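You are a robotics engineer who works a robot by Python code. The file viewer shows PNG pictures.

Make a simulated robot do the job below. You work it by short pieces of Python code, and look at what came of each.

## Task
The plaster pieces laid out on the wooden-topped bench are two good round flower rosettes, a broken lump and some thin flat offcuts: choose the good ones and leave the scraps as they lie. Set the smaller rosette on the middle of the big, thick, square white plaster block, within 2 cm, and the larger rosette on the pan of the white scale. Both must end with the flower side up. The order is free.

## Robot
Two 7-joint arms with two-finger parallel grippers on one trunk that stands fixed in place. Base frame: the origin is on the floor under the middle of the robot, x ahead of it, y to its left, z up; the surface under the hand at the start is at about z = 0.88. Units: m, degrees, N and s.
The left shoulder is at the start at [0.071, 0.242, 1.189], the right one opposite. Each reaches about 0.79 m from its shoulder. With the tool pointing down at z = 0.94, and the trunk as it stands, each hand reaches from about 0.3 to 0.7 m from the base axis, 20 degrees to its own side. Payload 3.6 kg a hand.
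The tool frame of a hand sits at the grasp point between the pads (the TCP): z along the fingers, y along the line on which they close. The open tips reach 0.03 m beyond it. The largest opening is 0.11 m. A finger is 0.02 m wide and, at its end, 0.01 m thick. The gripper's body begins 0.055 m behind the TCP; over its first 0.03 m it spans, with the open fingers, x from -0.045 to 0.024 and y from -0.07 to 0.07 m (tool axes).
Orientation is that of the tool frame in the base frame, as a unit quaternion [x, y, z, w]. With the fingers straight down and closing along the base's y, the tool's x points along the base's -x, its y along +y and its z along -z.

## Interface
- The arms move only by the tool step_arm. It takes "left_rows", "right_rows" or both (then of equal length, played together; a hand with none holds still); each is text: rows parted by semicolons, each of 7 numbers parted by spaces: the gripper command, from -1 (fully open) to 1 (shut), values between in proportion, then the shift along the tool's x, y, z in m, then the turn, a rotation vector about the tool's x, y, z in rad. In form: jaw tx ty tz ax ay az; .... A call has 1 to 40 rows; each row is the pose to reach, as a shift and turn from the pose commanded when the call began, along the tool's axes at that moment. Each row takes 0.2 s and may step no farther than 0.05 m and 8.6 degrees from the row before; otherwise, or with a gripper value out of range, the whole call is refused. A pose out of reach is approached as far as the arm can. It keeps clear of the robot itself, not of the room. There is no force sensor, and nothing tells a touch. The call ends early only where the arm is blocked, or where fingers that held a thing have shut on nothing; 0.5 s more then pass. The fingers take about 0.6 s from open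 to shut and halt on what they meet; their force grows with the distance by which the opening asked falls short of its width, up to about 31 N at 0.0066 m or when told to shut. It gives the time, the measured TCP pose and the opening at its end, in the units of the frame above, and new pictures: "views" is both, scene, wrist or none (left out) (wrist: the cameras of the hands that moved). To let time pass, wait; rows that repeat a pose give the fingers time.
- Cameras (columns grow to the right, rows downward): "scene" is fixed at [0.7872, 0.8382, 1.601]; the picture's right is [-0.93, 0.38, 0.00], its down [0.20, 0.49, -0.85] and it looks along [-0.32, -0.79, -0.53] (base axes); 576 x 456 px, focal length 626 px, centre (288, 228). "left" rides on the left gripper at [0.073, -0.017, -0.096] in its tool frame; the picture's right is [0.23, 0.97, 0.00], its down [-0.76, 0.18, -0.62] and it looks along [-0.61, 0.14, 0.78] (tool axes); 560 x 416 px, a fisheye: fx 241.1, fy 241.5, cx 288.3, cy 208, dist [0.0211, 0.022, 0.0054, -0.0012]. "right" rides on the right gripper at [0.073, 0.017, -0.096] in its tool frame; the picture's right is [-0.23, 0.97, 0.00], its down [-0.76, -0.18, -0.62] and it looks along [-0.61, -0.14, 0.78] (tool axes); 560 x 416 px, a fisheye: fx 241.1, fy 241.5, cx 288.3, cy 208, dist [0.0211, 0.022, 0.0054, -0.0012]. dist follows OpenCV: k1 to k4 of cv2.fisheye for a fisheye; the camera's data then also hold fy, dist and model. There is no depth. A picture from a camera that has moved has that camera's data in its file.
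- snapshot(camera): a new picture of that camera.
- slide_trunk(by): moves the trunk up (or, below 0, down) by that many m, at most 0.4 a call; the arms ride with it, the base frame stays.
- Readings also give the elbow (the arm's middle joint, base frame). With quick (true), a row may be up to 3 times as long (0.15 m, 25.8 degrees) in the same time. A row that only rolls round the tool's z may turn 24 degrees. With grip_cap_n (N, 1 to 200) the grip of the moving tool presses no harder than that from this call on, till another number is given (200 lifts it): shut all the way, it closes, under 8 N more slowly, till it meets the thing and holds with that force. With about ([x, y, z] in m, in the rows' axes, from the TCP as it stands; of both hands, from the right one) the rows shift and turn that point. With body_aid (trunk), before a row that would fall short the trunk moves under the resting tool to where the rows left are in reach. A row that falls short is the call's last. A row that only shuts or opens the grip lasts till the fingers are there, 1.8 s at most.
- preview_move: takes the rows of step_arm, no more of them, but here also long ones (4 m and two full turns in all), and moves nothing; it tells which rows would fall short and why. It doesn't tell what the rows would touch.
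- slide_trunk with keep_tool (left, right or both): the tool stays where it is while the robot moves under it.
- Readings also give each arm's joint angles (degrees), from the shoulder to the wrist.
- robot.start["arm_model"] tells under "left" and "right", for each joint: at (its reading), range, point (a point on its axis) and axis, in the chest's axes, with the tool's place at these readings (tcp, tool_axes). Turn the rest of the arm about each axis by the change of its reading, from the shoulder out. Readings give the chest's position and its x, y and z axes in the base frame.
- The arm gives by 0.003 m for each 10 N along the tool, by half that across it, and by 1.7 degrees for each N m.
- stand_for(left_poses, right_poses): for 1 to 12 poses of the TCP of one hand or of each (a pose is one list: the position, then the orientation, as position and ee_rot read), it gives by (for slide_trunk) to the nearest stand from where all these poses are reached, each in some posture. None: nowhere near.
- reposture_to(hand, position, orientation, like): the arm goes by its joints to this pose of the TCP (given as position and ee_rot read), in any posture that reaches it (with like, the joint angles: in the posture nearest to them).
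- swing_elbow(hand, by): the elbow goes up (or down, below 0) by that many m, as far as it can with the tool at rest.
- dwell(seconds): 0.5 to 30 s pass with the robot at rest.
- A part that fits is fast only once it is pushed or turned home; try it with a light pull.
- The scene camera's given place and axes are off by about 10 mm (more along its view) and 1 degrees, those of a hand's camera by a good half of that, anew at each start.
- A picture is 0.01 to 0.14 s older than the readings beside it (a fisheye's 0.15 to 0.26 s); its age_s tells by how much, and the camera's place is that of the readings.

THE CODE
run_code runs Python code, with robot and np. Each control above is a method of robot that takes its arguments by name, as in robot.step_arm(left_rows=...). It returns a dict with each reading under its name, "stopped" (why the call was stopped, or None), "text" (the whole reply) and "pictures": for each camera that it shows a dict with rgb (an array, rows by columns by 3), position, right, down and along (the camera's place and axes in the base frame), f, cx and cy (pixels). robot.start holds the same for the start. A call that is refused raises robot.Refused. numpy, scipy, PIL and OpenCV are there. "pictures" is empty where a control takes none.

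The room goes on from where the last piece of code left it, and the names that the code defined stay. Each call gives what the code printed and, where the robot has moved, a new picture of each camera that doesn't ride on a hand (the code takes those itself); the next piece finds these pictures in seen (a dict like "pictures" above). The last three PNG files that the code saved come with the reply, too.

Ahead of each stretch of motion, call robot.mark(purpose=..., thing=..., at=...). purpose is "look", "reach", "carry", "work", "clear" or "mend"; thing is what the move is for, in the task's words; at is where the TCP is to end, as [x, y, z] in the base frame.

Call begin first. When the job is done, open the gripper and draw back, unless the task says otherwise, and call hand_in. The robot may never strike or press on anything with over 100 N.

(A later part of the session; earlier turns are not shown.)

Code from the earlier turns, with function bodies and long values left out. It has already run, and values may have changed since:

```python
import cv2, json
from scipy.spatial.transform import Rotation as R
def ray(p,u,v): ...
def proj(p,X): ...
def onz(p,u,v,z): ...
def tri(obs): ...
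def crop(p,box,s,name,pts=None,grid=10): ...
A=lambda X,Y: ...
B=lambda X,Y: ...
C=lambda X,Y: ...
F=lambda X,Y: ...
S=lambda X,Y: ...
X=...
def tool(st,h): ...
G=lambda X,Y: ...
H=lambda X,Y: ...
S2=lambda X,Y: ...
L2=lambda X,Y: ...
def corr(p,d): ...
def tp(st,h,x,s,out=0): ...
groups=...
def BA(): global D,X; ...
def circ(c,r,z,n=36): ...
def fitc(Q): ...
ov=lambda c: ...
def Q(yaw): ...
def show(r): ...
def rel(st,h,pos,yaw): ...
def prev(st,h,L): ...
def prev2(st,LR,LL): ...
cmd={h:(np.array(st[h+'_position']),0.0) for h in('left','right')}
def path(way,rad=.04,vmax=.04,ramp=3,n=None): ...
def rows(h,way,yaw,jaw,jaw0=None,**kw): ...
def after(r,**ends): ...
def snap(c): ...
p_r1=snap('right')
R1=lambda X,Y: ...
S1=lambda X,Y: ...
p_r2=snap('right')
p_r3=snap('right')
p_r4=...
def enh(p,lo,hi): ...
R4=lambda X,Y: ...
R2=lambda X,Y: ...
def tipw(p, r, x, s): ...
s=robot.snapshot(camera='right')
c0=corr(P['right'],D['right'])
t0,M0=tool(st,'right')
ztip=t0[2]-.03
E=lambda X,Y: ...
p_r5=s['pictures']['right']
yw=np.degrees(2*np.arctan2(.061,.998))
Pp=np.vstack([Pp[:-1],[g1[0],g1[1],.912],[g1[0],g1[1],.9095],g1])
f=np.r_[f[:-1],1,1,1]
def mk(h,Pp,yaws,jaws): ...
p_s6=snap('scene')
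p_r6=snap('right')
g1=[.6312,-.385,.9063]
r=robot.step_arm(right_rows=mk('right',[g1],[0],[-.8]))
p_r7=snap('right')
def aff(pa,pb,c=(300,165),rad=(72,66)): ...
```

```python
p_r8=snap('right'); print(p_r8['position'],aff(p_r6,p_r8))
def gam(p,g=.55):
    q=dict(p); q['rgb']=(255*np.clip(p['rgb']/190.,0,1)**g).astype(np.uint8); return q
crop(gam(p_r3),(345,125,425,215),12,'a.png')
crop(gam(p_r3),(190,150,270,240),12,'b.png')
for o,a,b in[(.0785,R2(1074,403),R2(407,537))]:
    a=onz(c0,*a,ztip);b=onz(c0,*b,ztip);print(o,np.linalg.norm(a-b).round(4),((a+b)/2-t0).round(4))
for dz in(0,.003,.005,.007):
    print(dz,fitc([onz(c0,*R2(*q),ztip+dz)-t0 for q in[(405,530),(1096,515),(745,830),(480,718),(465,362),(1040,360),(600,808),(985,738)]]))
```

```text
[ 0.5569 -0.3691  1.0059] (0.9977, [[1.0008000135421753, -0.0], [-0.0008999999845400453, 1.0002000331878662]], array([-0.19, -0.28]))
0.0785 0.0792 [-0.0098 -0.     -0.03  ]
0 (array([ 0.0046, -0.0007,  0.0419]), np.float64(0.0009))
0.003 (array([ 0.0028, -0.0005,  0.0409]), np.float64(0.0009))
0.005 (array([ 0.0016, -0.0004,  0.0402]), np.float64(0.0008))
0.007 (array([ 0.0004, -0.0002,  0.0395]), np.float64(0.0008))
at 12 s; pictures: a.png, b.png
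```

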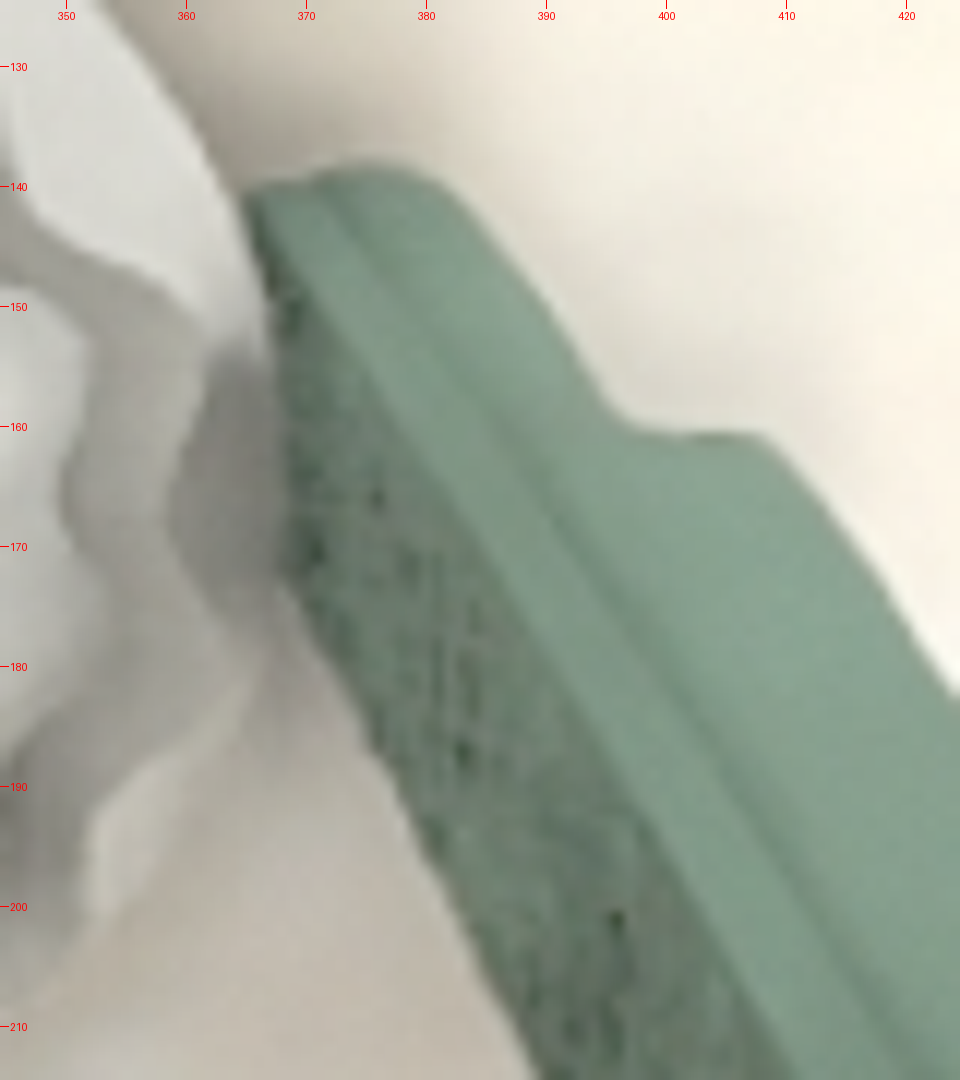

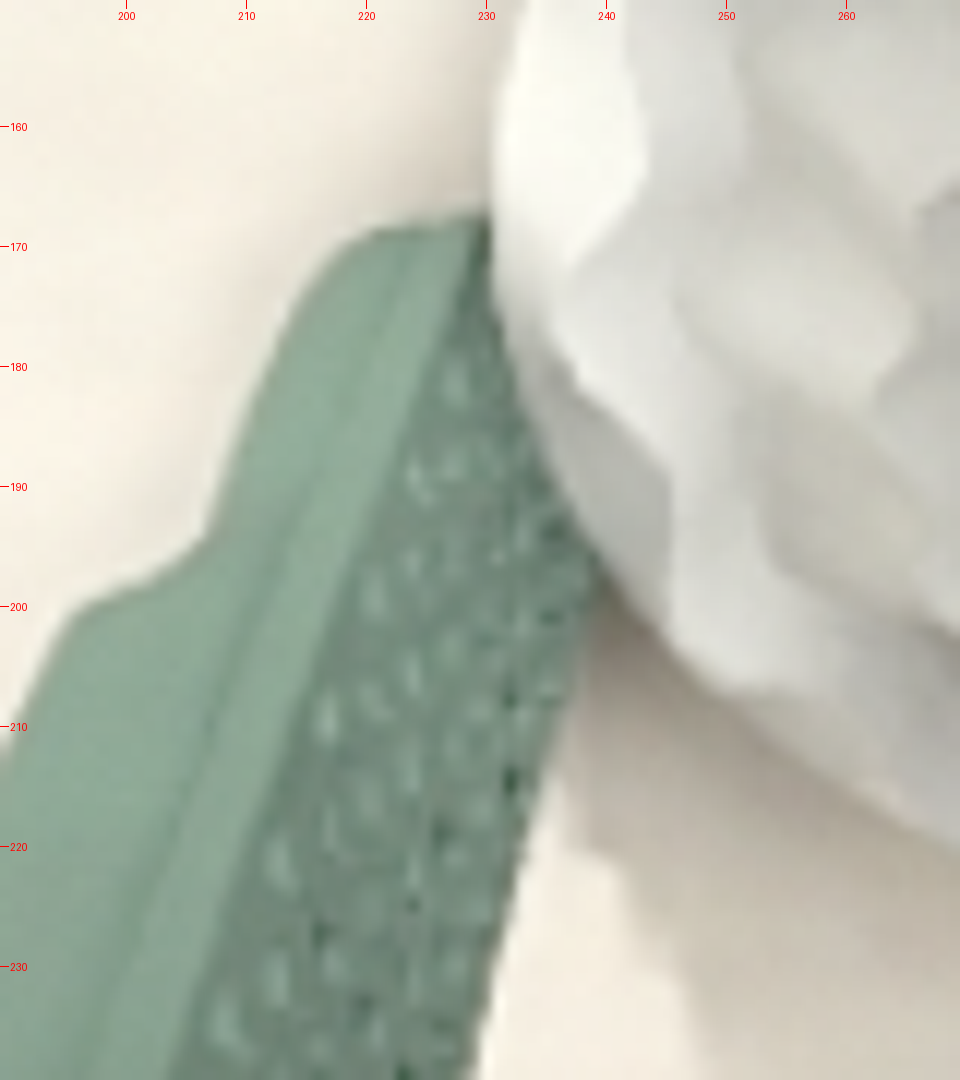

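```python
g1=[.6312,-.385,.908]
r=robot.step_arm(right_rows=mk('right',[g1,g1],[0,0],[-.8,1]),grip_cap_n=10)
after(r,right=(g1,0)); r9=r
p_r9=snap('right')
crop(p_r9,(150,60,460,270),5,'a.png')
if .074<r['right_opening']<.084:
    Pp=[[.631,-.3852,z] for z in(.910,.9125,.916,.919,.921)]
    r=robot.step_arm(right_rows=mk('right',Pp,[0]*5,[1]*5)); after(r,right=(Pp[-1],0)); r10=r
    p_s10=snap('scene'); p_r10=snap('right')
    crop(p_r10,(150,60,460,270),5,'b.png'); crop(p_s10,(90,160,180,240),12,'c.png')
    print(aff(p_r9,p_r10,rad=(62,58)))
```

```text
stopped None t 14.2
right [0.6309, -0.3857, 0.9099] [0.0, 1.0, -0.001, 0.0] 0.0789 [89.6, 33.3, -90.6, 39.7, 119.0, -97.2, 36.0] err mm [-0.3 -0.7  1.9]
[0.0522, 0.0008, 1.1912]
stopped None t 15.7
right [0.6313, -0.386, 0.9211] [0.0, 1.0, -0.001, -0.001] 0.0789 [90.7, 34.2, -90.4, 41.3, 119.6, -98.8, 37.5] err mm [ 0.3 -0.8  0.1]
[0.0529, 0.0002, 1.1903]
(0.9961, [[1.0022000074386597, -0.0], [-0.0005000000237487257, 1.000100016593933]], array([-0.08,  0.01]))
at 16 s; pictures: scene, a.png, b.png, c.png
```

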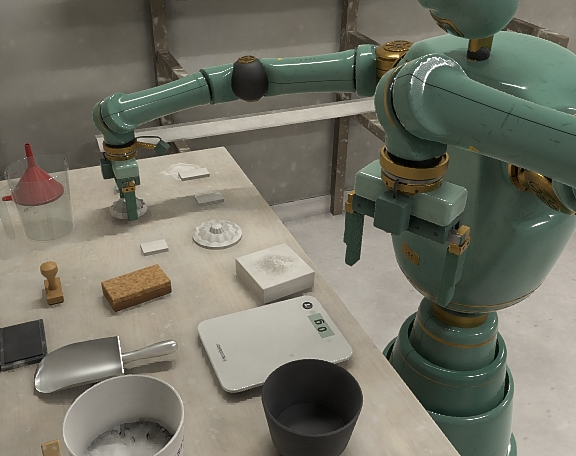

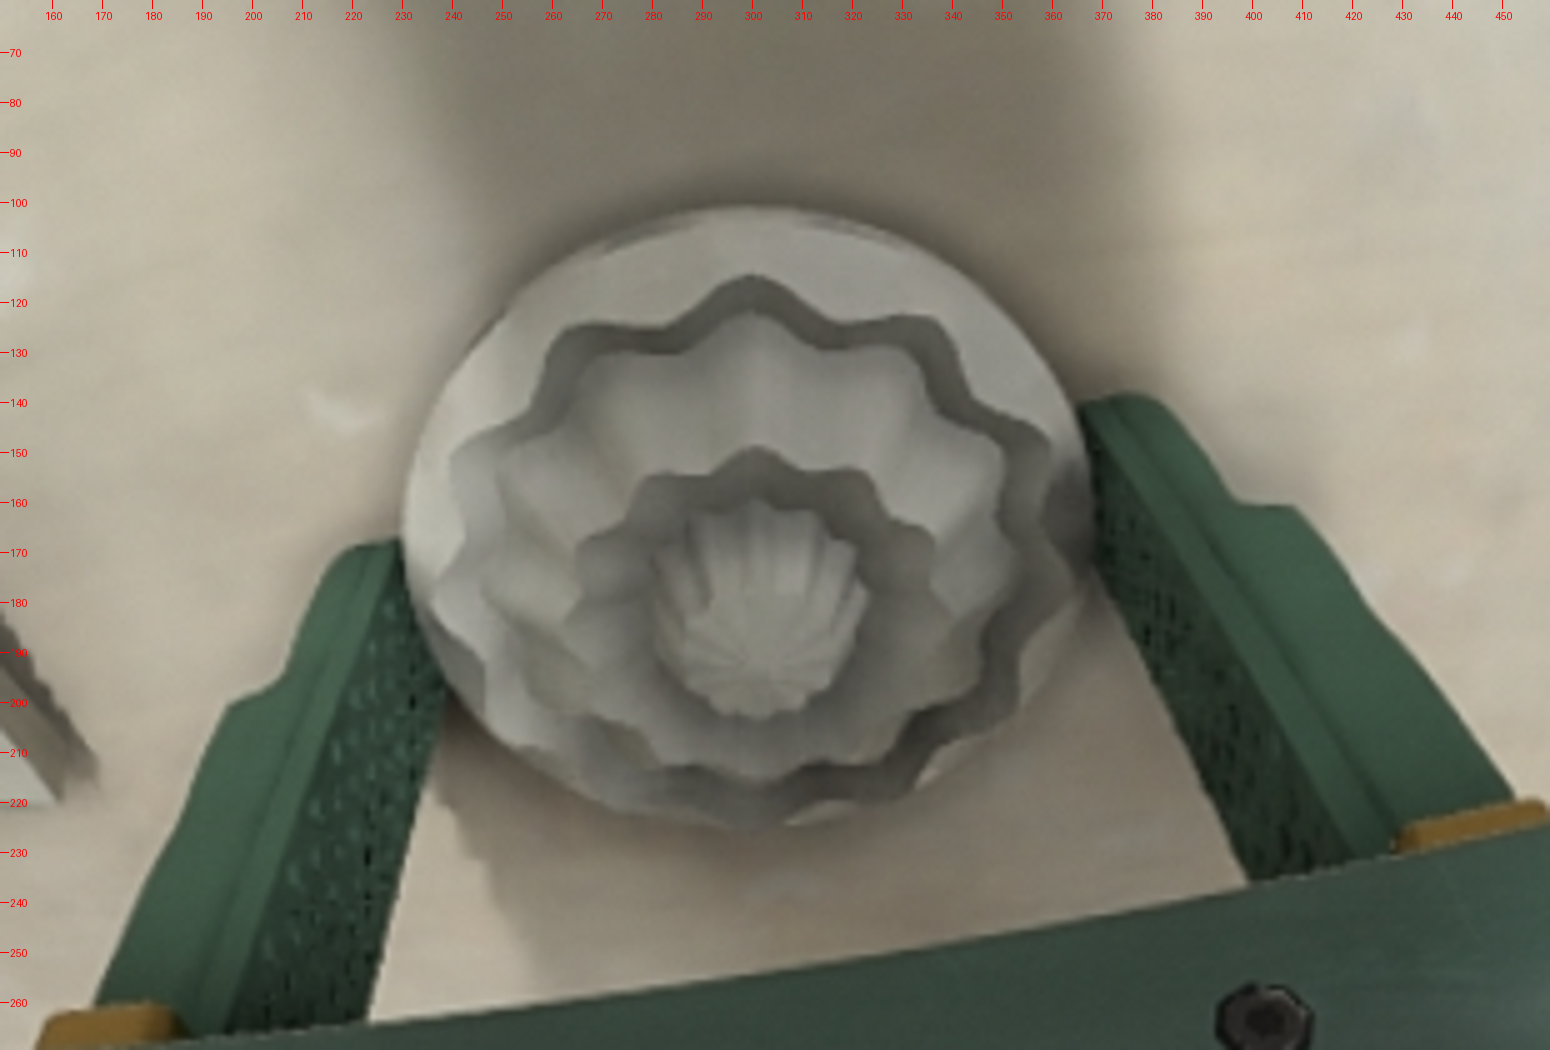

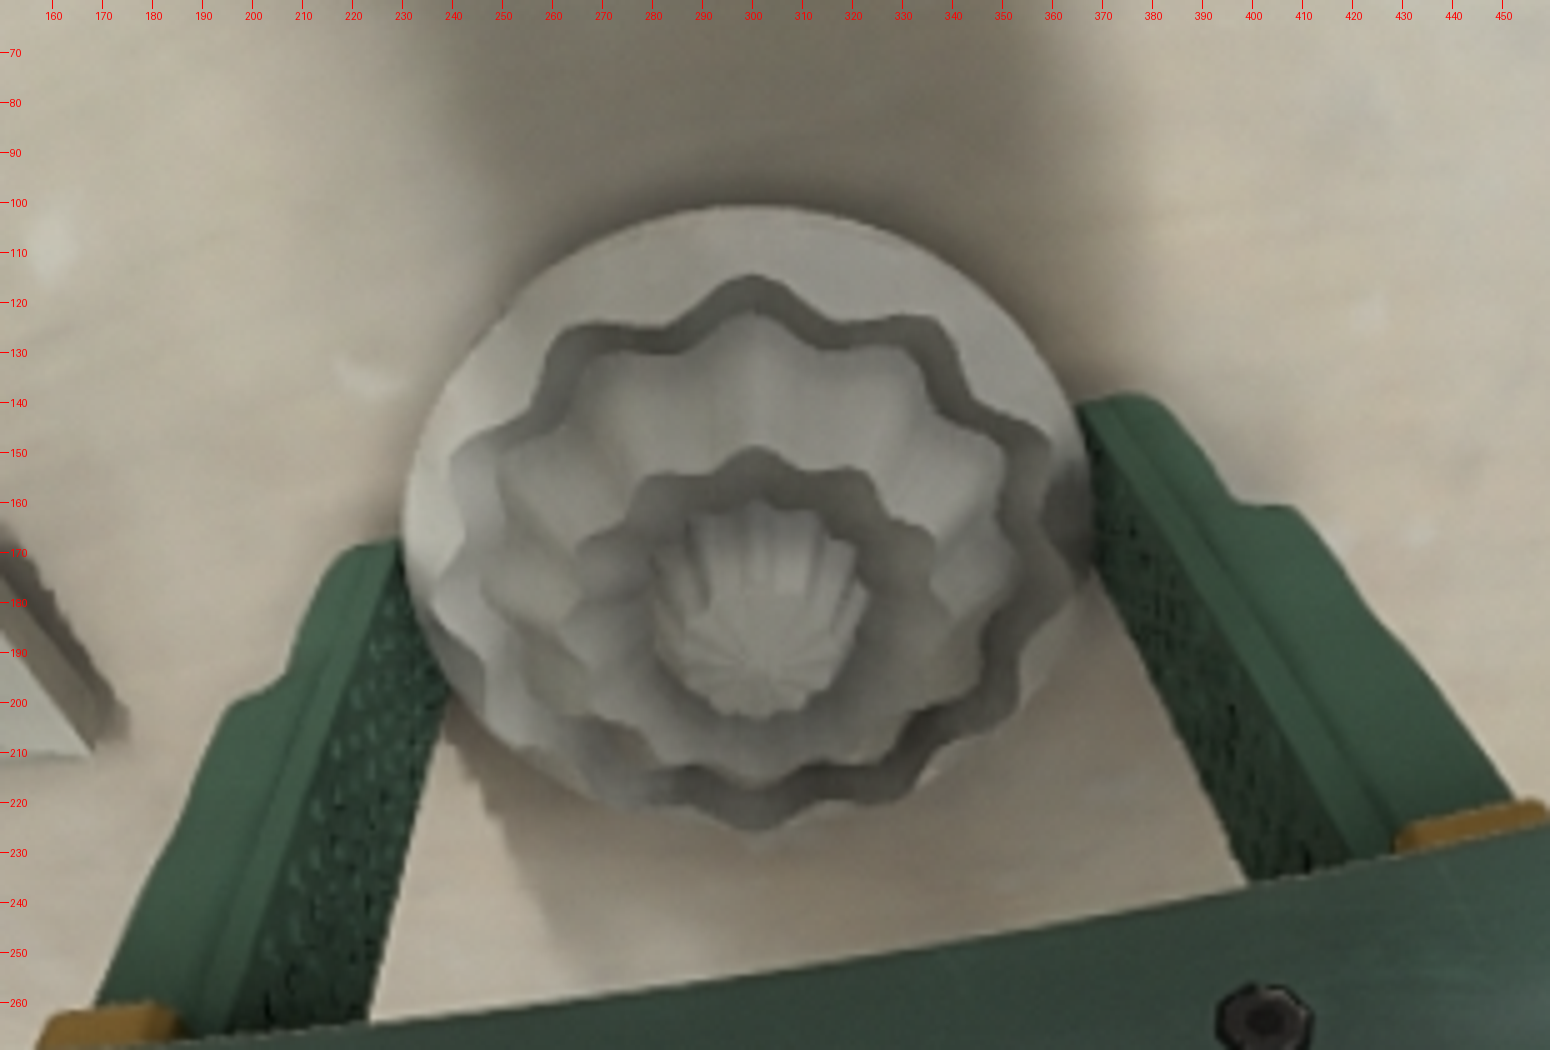

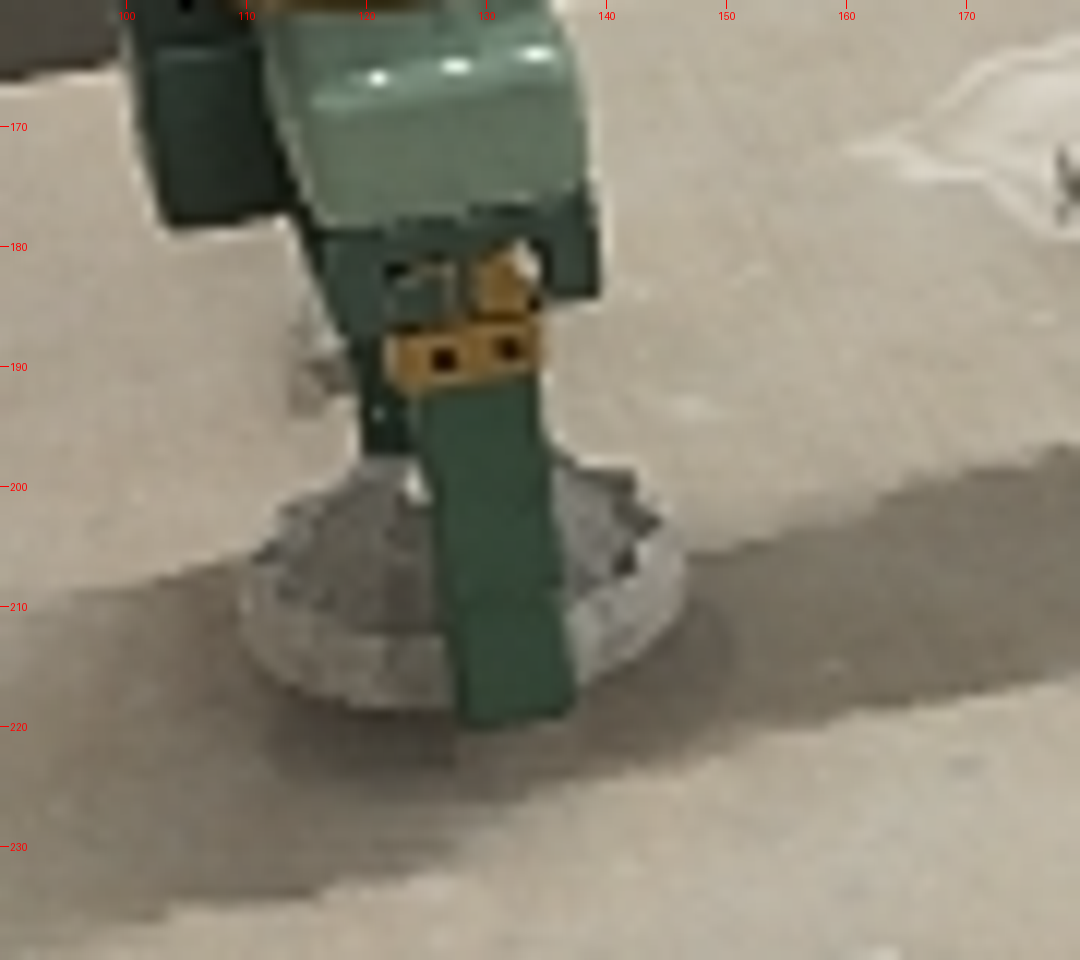

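```python
blk=np.mean([X[k] for k in groups[0]],0); print(blk)
e=np.array([blk[0],blk[1]+.0003,.9440]); c=cmd['right'][0]
Pp,f=path([c,[c[0],c[1],.962],[e[0],e[1],.975],e+[0,0,.005]],rad=.035,vmax=.026,ramp=5)
Pp=np.vstack([Pp[:-1],e+[0,0,.003],e+[0,0,.001],e]); f=np.r_[f[:-1],1,1,1]
rr=mk('right',Pp,20*np.minimum(1,f*1.05),[1]*len(Pp))
pv=robot.preview_move(right_rows=rr); show(pv); print(len(Pp))
if 'every row' in pv['text']:
    robot.mark(purpose='carry',thing='smaller rosette',at=e.round(4).tolist())
    r=robot.step_arm(right_rows=rr); after(r,right=(e,20)); r11=r
    p_s11=snap('scene'); p_r11=snap('right'); print(p_r11['position'])
    pc=corr(p_r11,D['right'])
    crop(p_r11,(100,20,500,290),4,'a.png',[proj(pc,q) for q in X.values()])
    crop(p_s11,(220,200,340,310),9,'b.png')
    print(aff(p_r10,p_r11,rad=(62,58)))
```

```text
[ 0.42189004 -0.04847911  0.91312669]
every row is in reach
25
stopped None t 20.9
right [0.4199, -0.0481, 0.9454] [-0.175, 0.985, -0.001, 0.0] 0.0789 [99.2, 21.3, -100.9, 107.2, 116.5, -95.5, 94.8] err mm [-2.   0.1  1.4]
[0.052, 0.0005, 1.1921]
[ 0.347  -0.0568  1.0409]
(0.7402, [[1.0051000118255615, -0.01600000075995922], [0.03610000014305115, 1.003600001335144]], array([-1.02, -0.04]))
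at 21 s; pictures: scene, a.png, b.png
```

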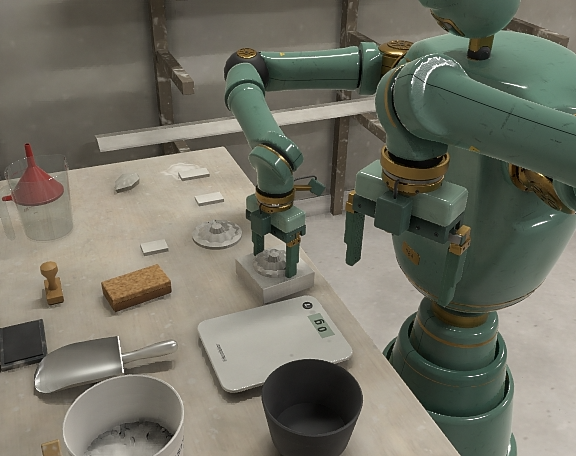

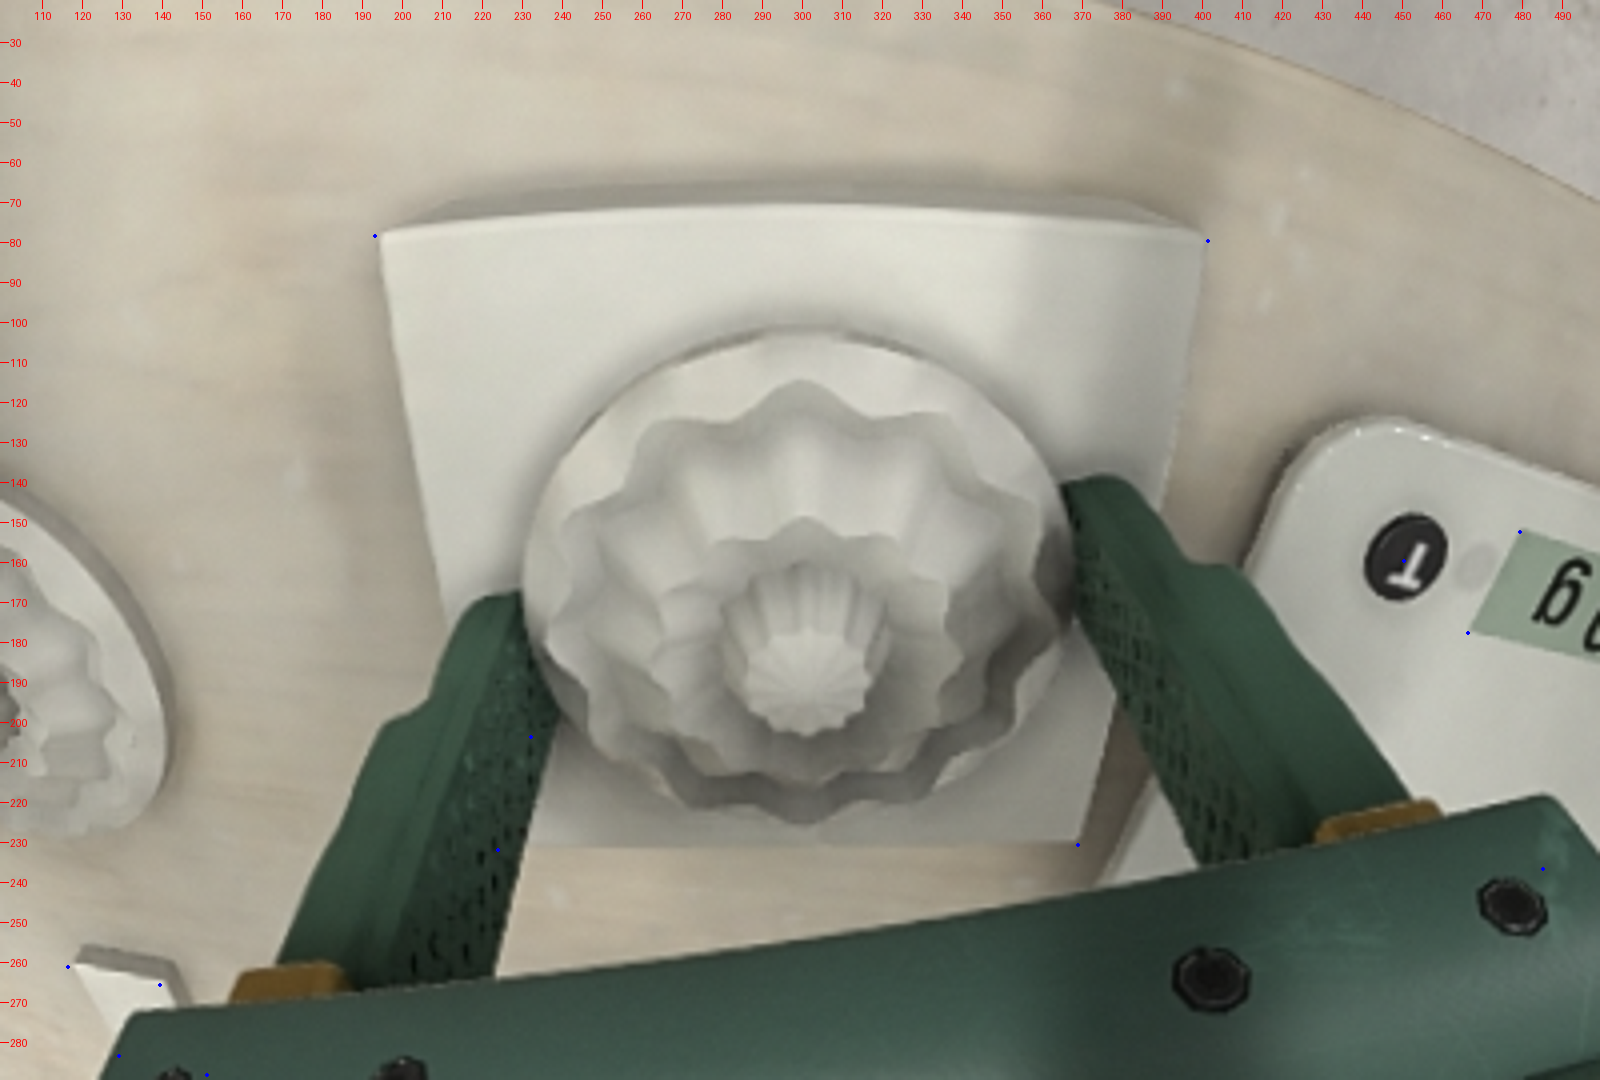

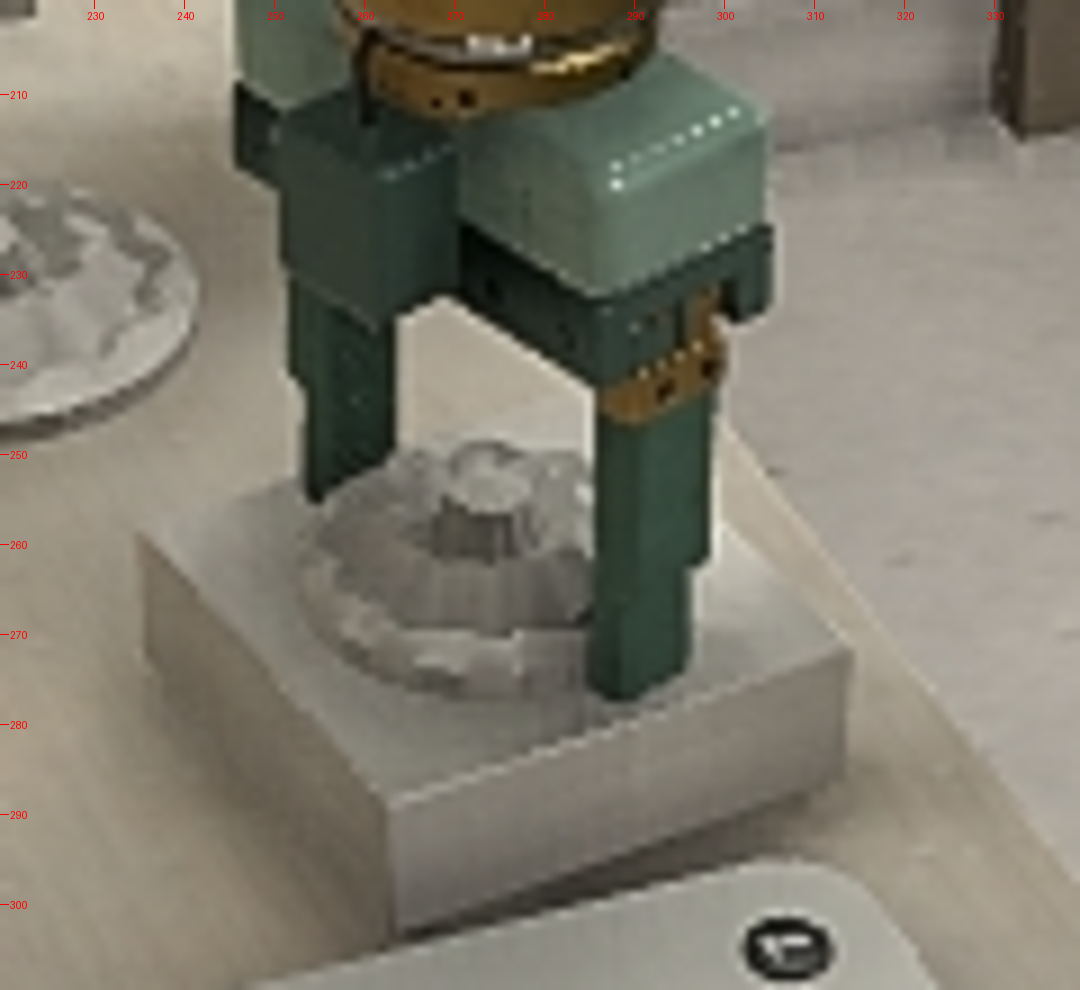

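```python
c=cmd['right'][0]
robot.mark(purpose='clear',thing='smaller rosette',at=[float(c[0]),float(c[1]),.99])
r=robot.step_arm(right_rows='-0.72 0 0 0 0 0 0'); after(r,right=(c,20))
if r['right_opening']>.088:
    e=np.array([.4780,-.2328,.928])
    Pp,f=path([c,[c[0],c[1],1.005],[e[0],e[1],.99],e],rad=.03,vmax=.035)
    rr=mk('right',Pp,[20]*len(Pp),[-1]*len(Pp))
    pv=robot.preview_move(right_rows=rr); show(pv)
    if 'every row' in pv['text']:
        robot.mark(purpose='reach',thing='larger rosette',at=[.478,-.2328,.91])
        r=robot.step_arm(right_rows=rr); after(r,right=(e,20)); r12=r
        p_s12=snap('scene'); p_r12=snap('right'); print(p_r12['position'])
        pc=corr(p_r12,D['right'])
        crop(p_r12,(150,60,460,270),5,'a.png',[proj(pc,q) for q in circ(X['big'],.052,.8845)])
        crop(p_s12,(170,190,330,310),9,'b.png')
```

```text
stopped None t 21.5
right [0.4202, -0.0479, 0.9453] [-0.175, 0.985, 0.0, 0.0] 0.0949 [99.1, 21.3, -100.8, 107.2, 116.5, -95.5, 94.6] err mm [-1.7  0.3  1.3]
[0.0523, 0.0007, 1.192]
every row is in reach
stopped None t 24.3
right [0.4789, -0.2351, 0.9259] [-0.175, 0.985, 0.0, -0.001] 0.1097 [94.8, 48.3, -98.5, 104.9, 113.9, -95.8, 65.9] err mm [ 0.9 -2.3 -2.1]
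[0.0525, 0.0007, 1.192]
[ 0.4039 -0.2431  1.0214]
at 24 s; pictures: scene, a.png, b.png
```

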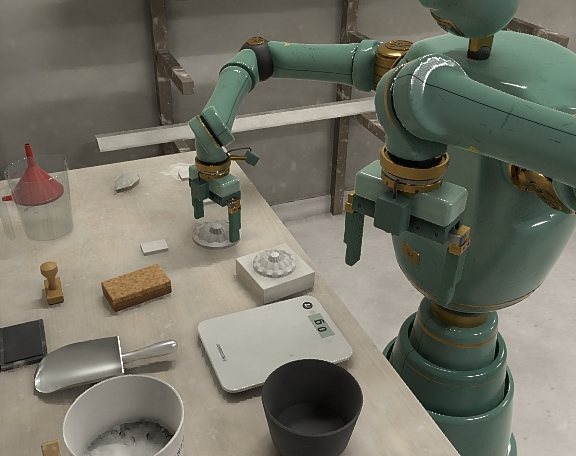

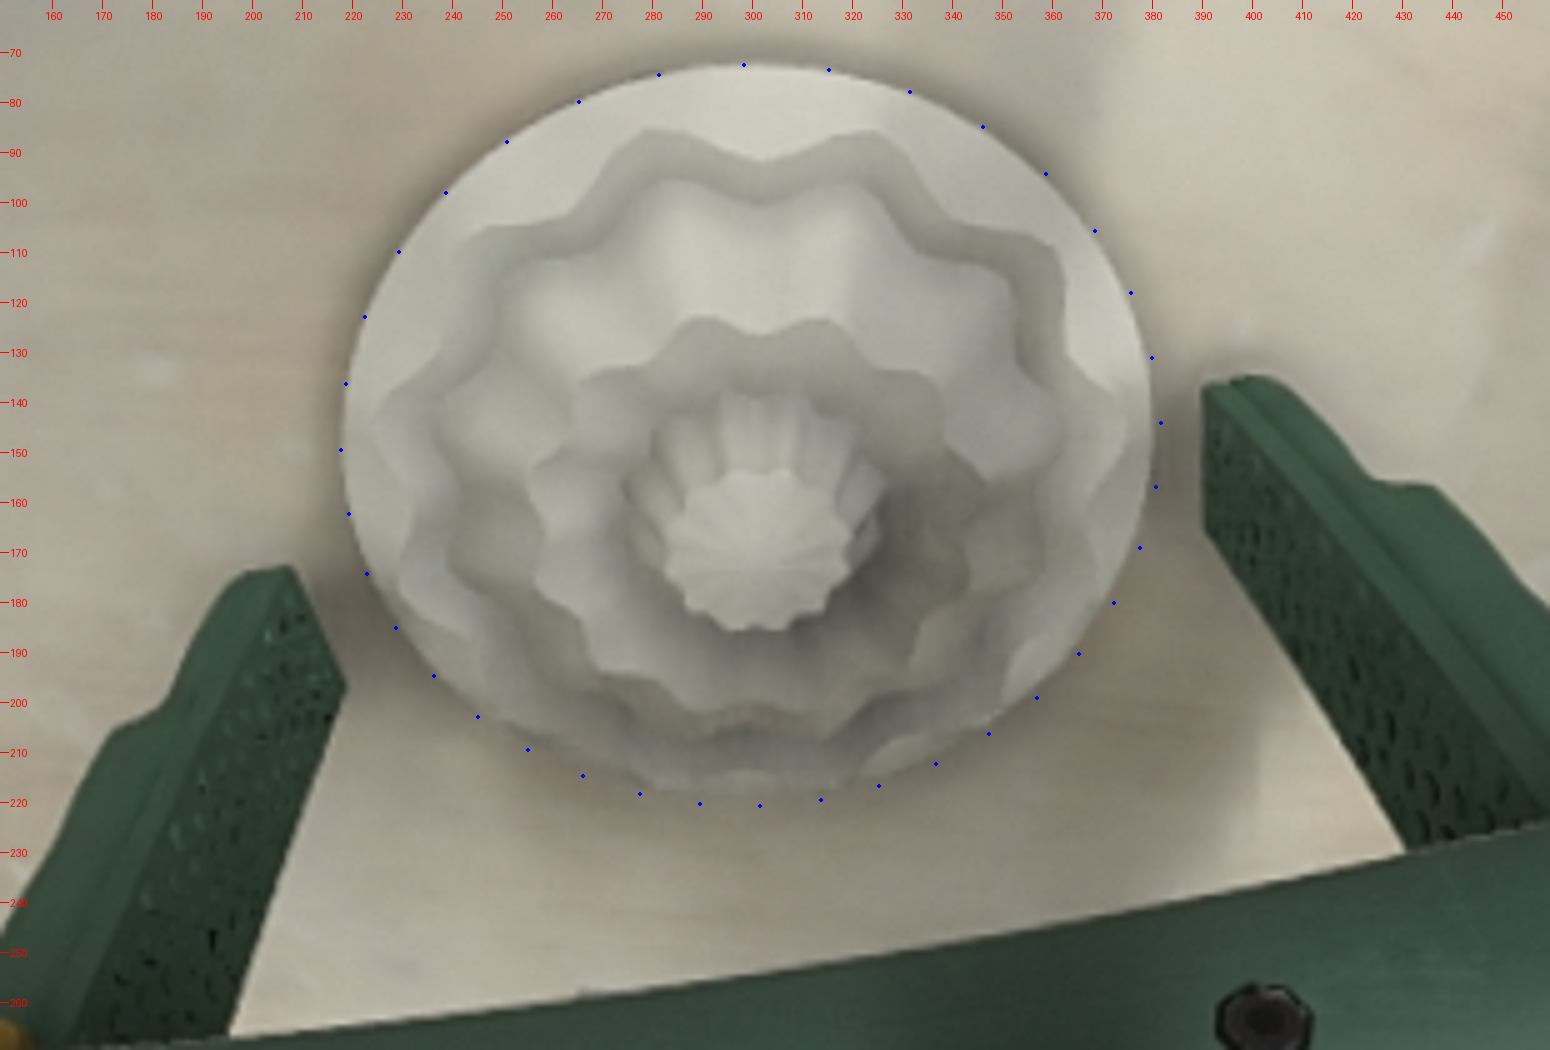

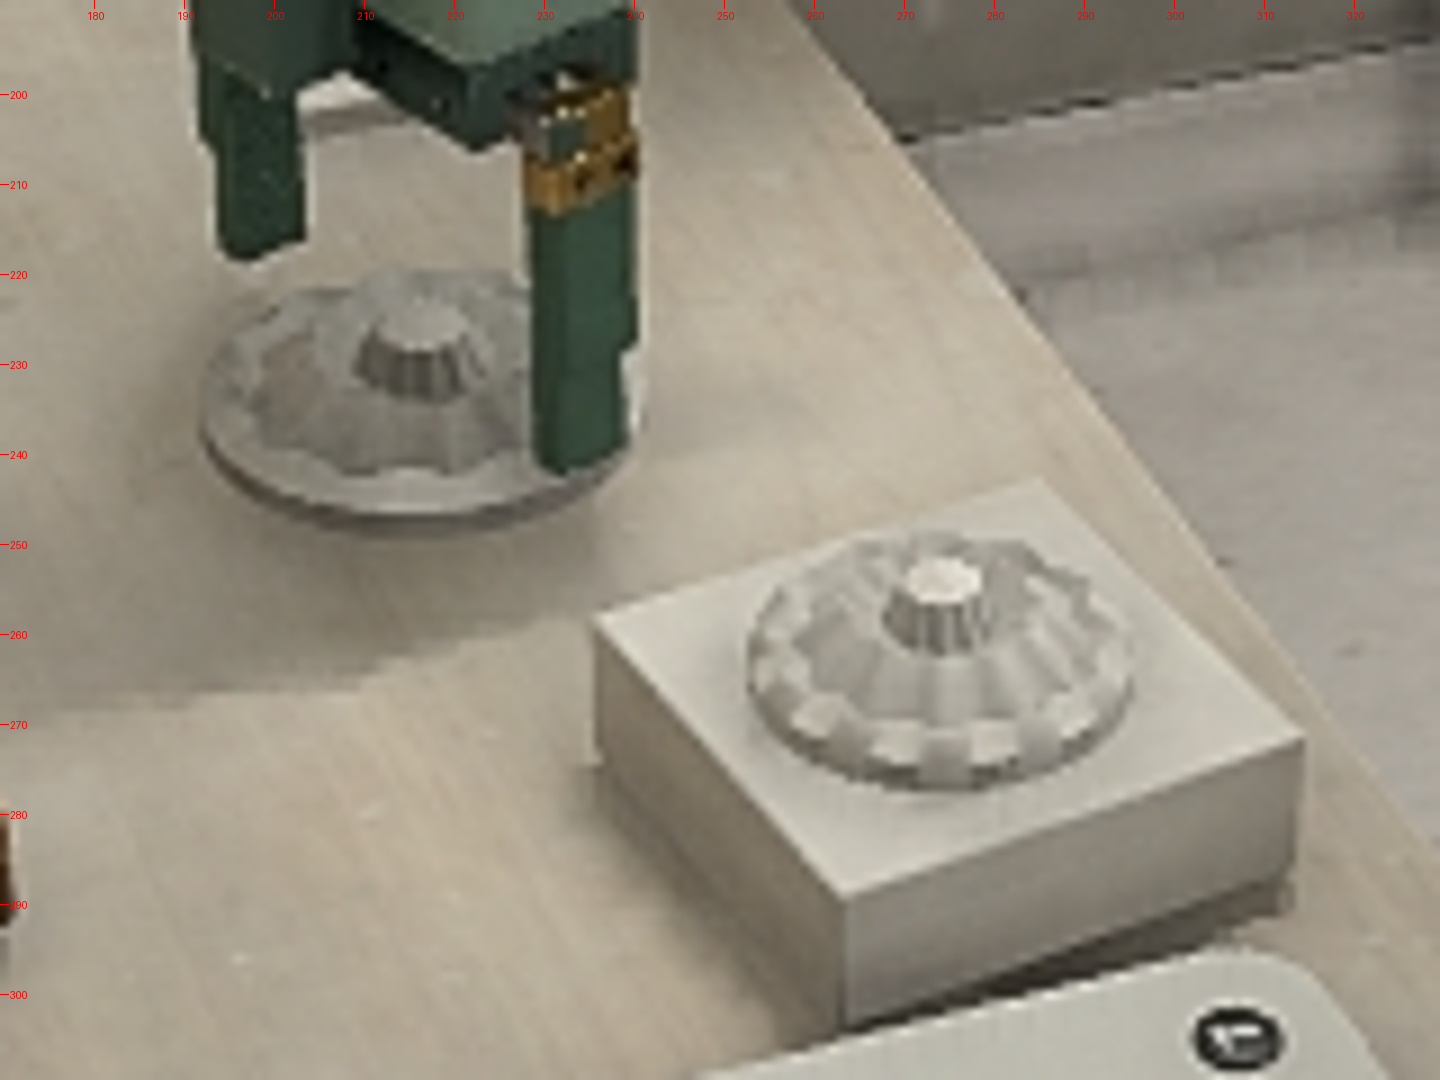

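```python
p_r13=snap('right'); print(p_r13['position'],aff(p_r12,p_r13,c=(300,145),rad=(80,72)))
rim=[(745,62),(343,440),(1153,425),(745,791),(447,193),(1041,174),(440,668),(1072,648),(366,320),(1124,295),(920,756)]
for dz in(-.013,-.011,-.009):
    print(dz,fitc([onz(c0,*R2(*q),ztip+dz)-t0 for q in rim]))
for dz in(.007,.009,.011): print(dz,(onz(c0,*R2(758,565),ztip+dz)-t0).round(4))
# reference: the smaller rosette as it was held
print('held small',(onz(c0,*R2(760,662),ztip+.0245)-t0).round(4))
```

```text
[ 0.4039 -0.2431  1.0214] (0.9999, [[1.0, 0.00019999999494757503], [0.00019999999494757503, 1.0]], array([-0.  , -0.01]))
-0.013 (array([-0.0006,  0.0011,  0.052 ]), np.float64(0.0005))
-0.011 (array([-0.0016,  0.0012,  0.0512]), np.float64(0.0005))
-0.009 (array([-0.0026,  0.0013,  0.0505]), np.float64(0.0005))
0.007 [-0.0003  0.0007 -0.023 ]
0.009 [-0.0015  0.0008 -0.021 ]
0.011 [-0.0026  0.001  -0.019 ]
held small [ 0.0006 -0.0001 -0.0055]
at 24 s; pictures: none, as the robot has not moved
```

```python
c=cmd['right'][0]; g2=np.array([c[0]-.0017,c[1]+.0008,.910])
Pp=[[g2[0],g2[1],z] for z in(.924,.918,.913,.911,.910)]
r=robot.step_arm(right_rows=mk('right',Pp,[20]*5,[-1]*5)); after(r,right=(g2,20)); r14=r
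p_s14=snap('scene'); p_r14=snap('right'); print(p_r14['position'])
crop(p_r14,(150,60,460,270),5,'a.png'); crop(p_s14,(180,190,270,260),12,'b.png')
```

```text
stopped None t 25.8
right [0.4765, -0.2314, 0.9103] [-0.175, 0.985, 0.0, 0.0] 0.1096 [92.6, 48.0, -98.7, 104.4, 111.1, -93.8, 65.4] err mm [0.2 0.6 0.3]
[0.0525, 0.0007, 1.192]
[ 0.4023 -0.2418  1.006 ]
at 26 s; pictures: scene, a.png, b.png
```

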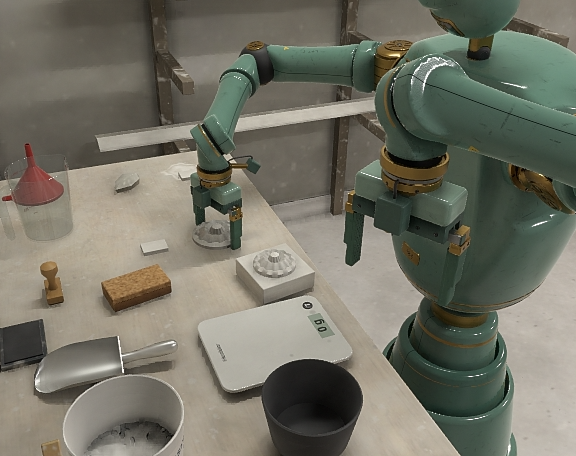

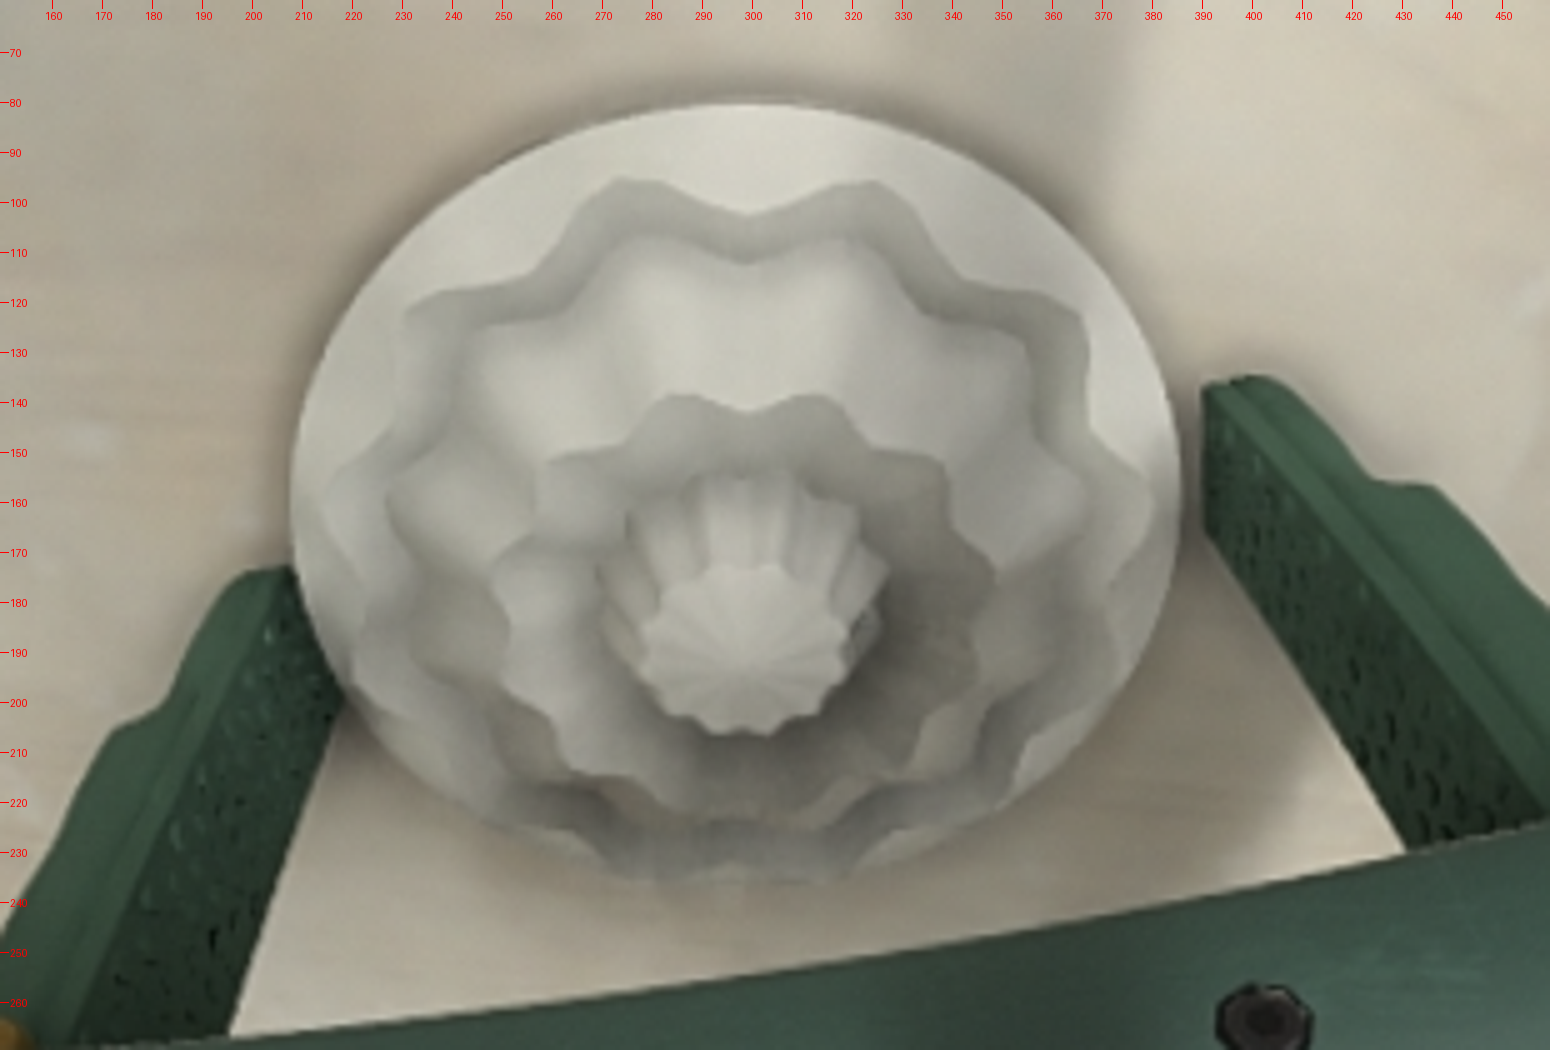

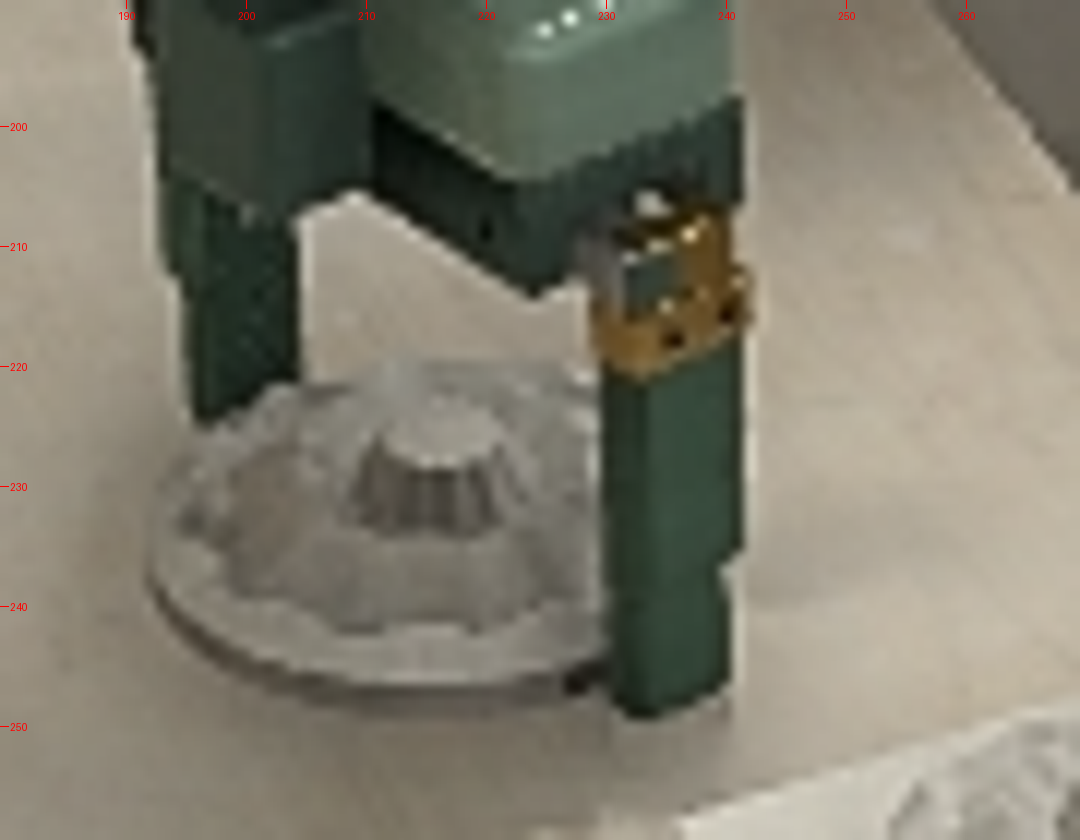

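```python
g2=cmd['right'][0]+[.0007,-.0013,-.0018]
r=robot.step_arm(right_rows=mk('right',[g2,g2],[20,20],[-1,1]),grip_cap_n=10)
after(r,right=(g2,20)); r15=r
p_r15=snap('right')
crop(p_r15,(150,60,460,270),5,'a.png')
if .097<r['right_opening']<.106:
    robot.mark(purpose='carry',thing='larger rosette',at=[.497,.12,.929])
    Pp=[[g2[0],g2[1],z] for z in(.910,.9125,.916,.919,.921)]
    r=robot.step_arm(right_rows=mk('right',Pp,[20]*5,[1]*5)); after(r,right=(Pp[-1],20)); r16=r
    p_s16=snap('scene'); p_r16=snap('right')
    crop(p_r16,(150,60,460,270),5,'b.png'); crop(p_s16,(180,190,270,260),12,'c.png')
    print(aff(p_r15,p_r16,rad=(80,72)))
```

```text
stopped None t 26.6
right [0.4769, -0.2339, 0.9094] [-0.175, 0.985, 0.0, 0.0] 0.1032 [92.5, 48.1, -98.7, 104.3, 111.1, -93.8, 65.1] err mm [-0.1 -0.6  1.2]
[0.0523, 0.0009, 1.192]
stopped None t 28.0
right [0.4762, -0.2346, 0.92] [-0.175, 0.985, 0.0, 0.0] 0.1035 [93.9, 48.5, -98.5, 105.0, 112.8, -95.1, 65.7] err mm [-0.8 -1.3 -1. ]
[0.0527, -0.0002, 1.1917]
(0.9992, [[1.0010000467300415, -0.0003000000142492354], [0.0005000000237487257, 1.0]], array([ 0.03, -0.04]))
at 28 s; pictures: scene, a.png, b.png, c.png
```

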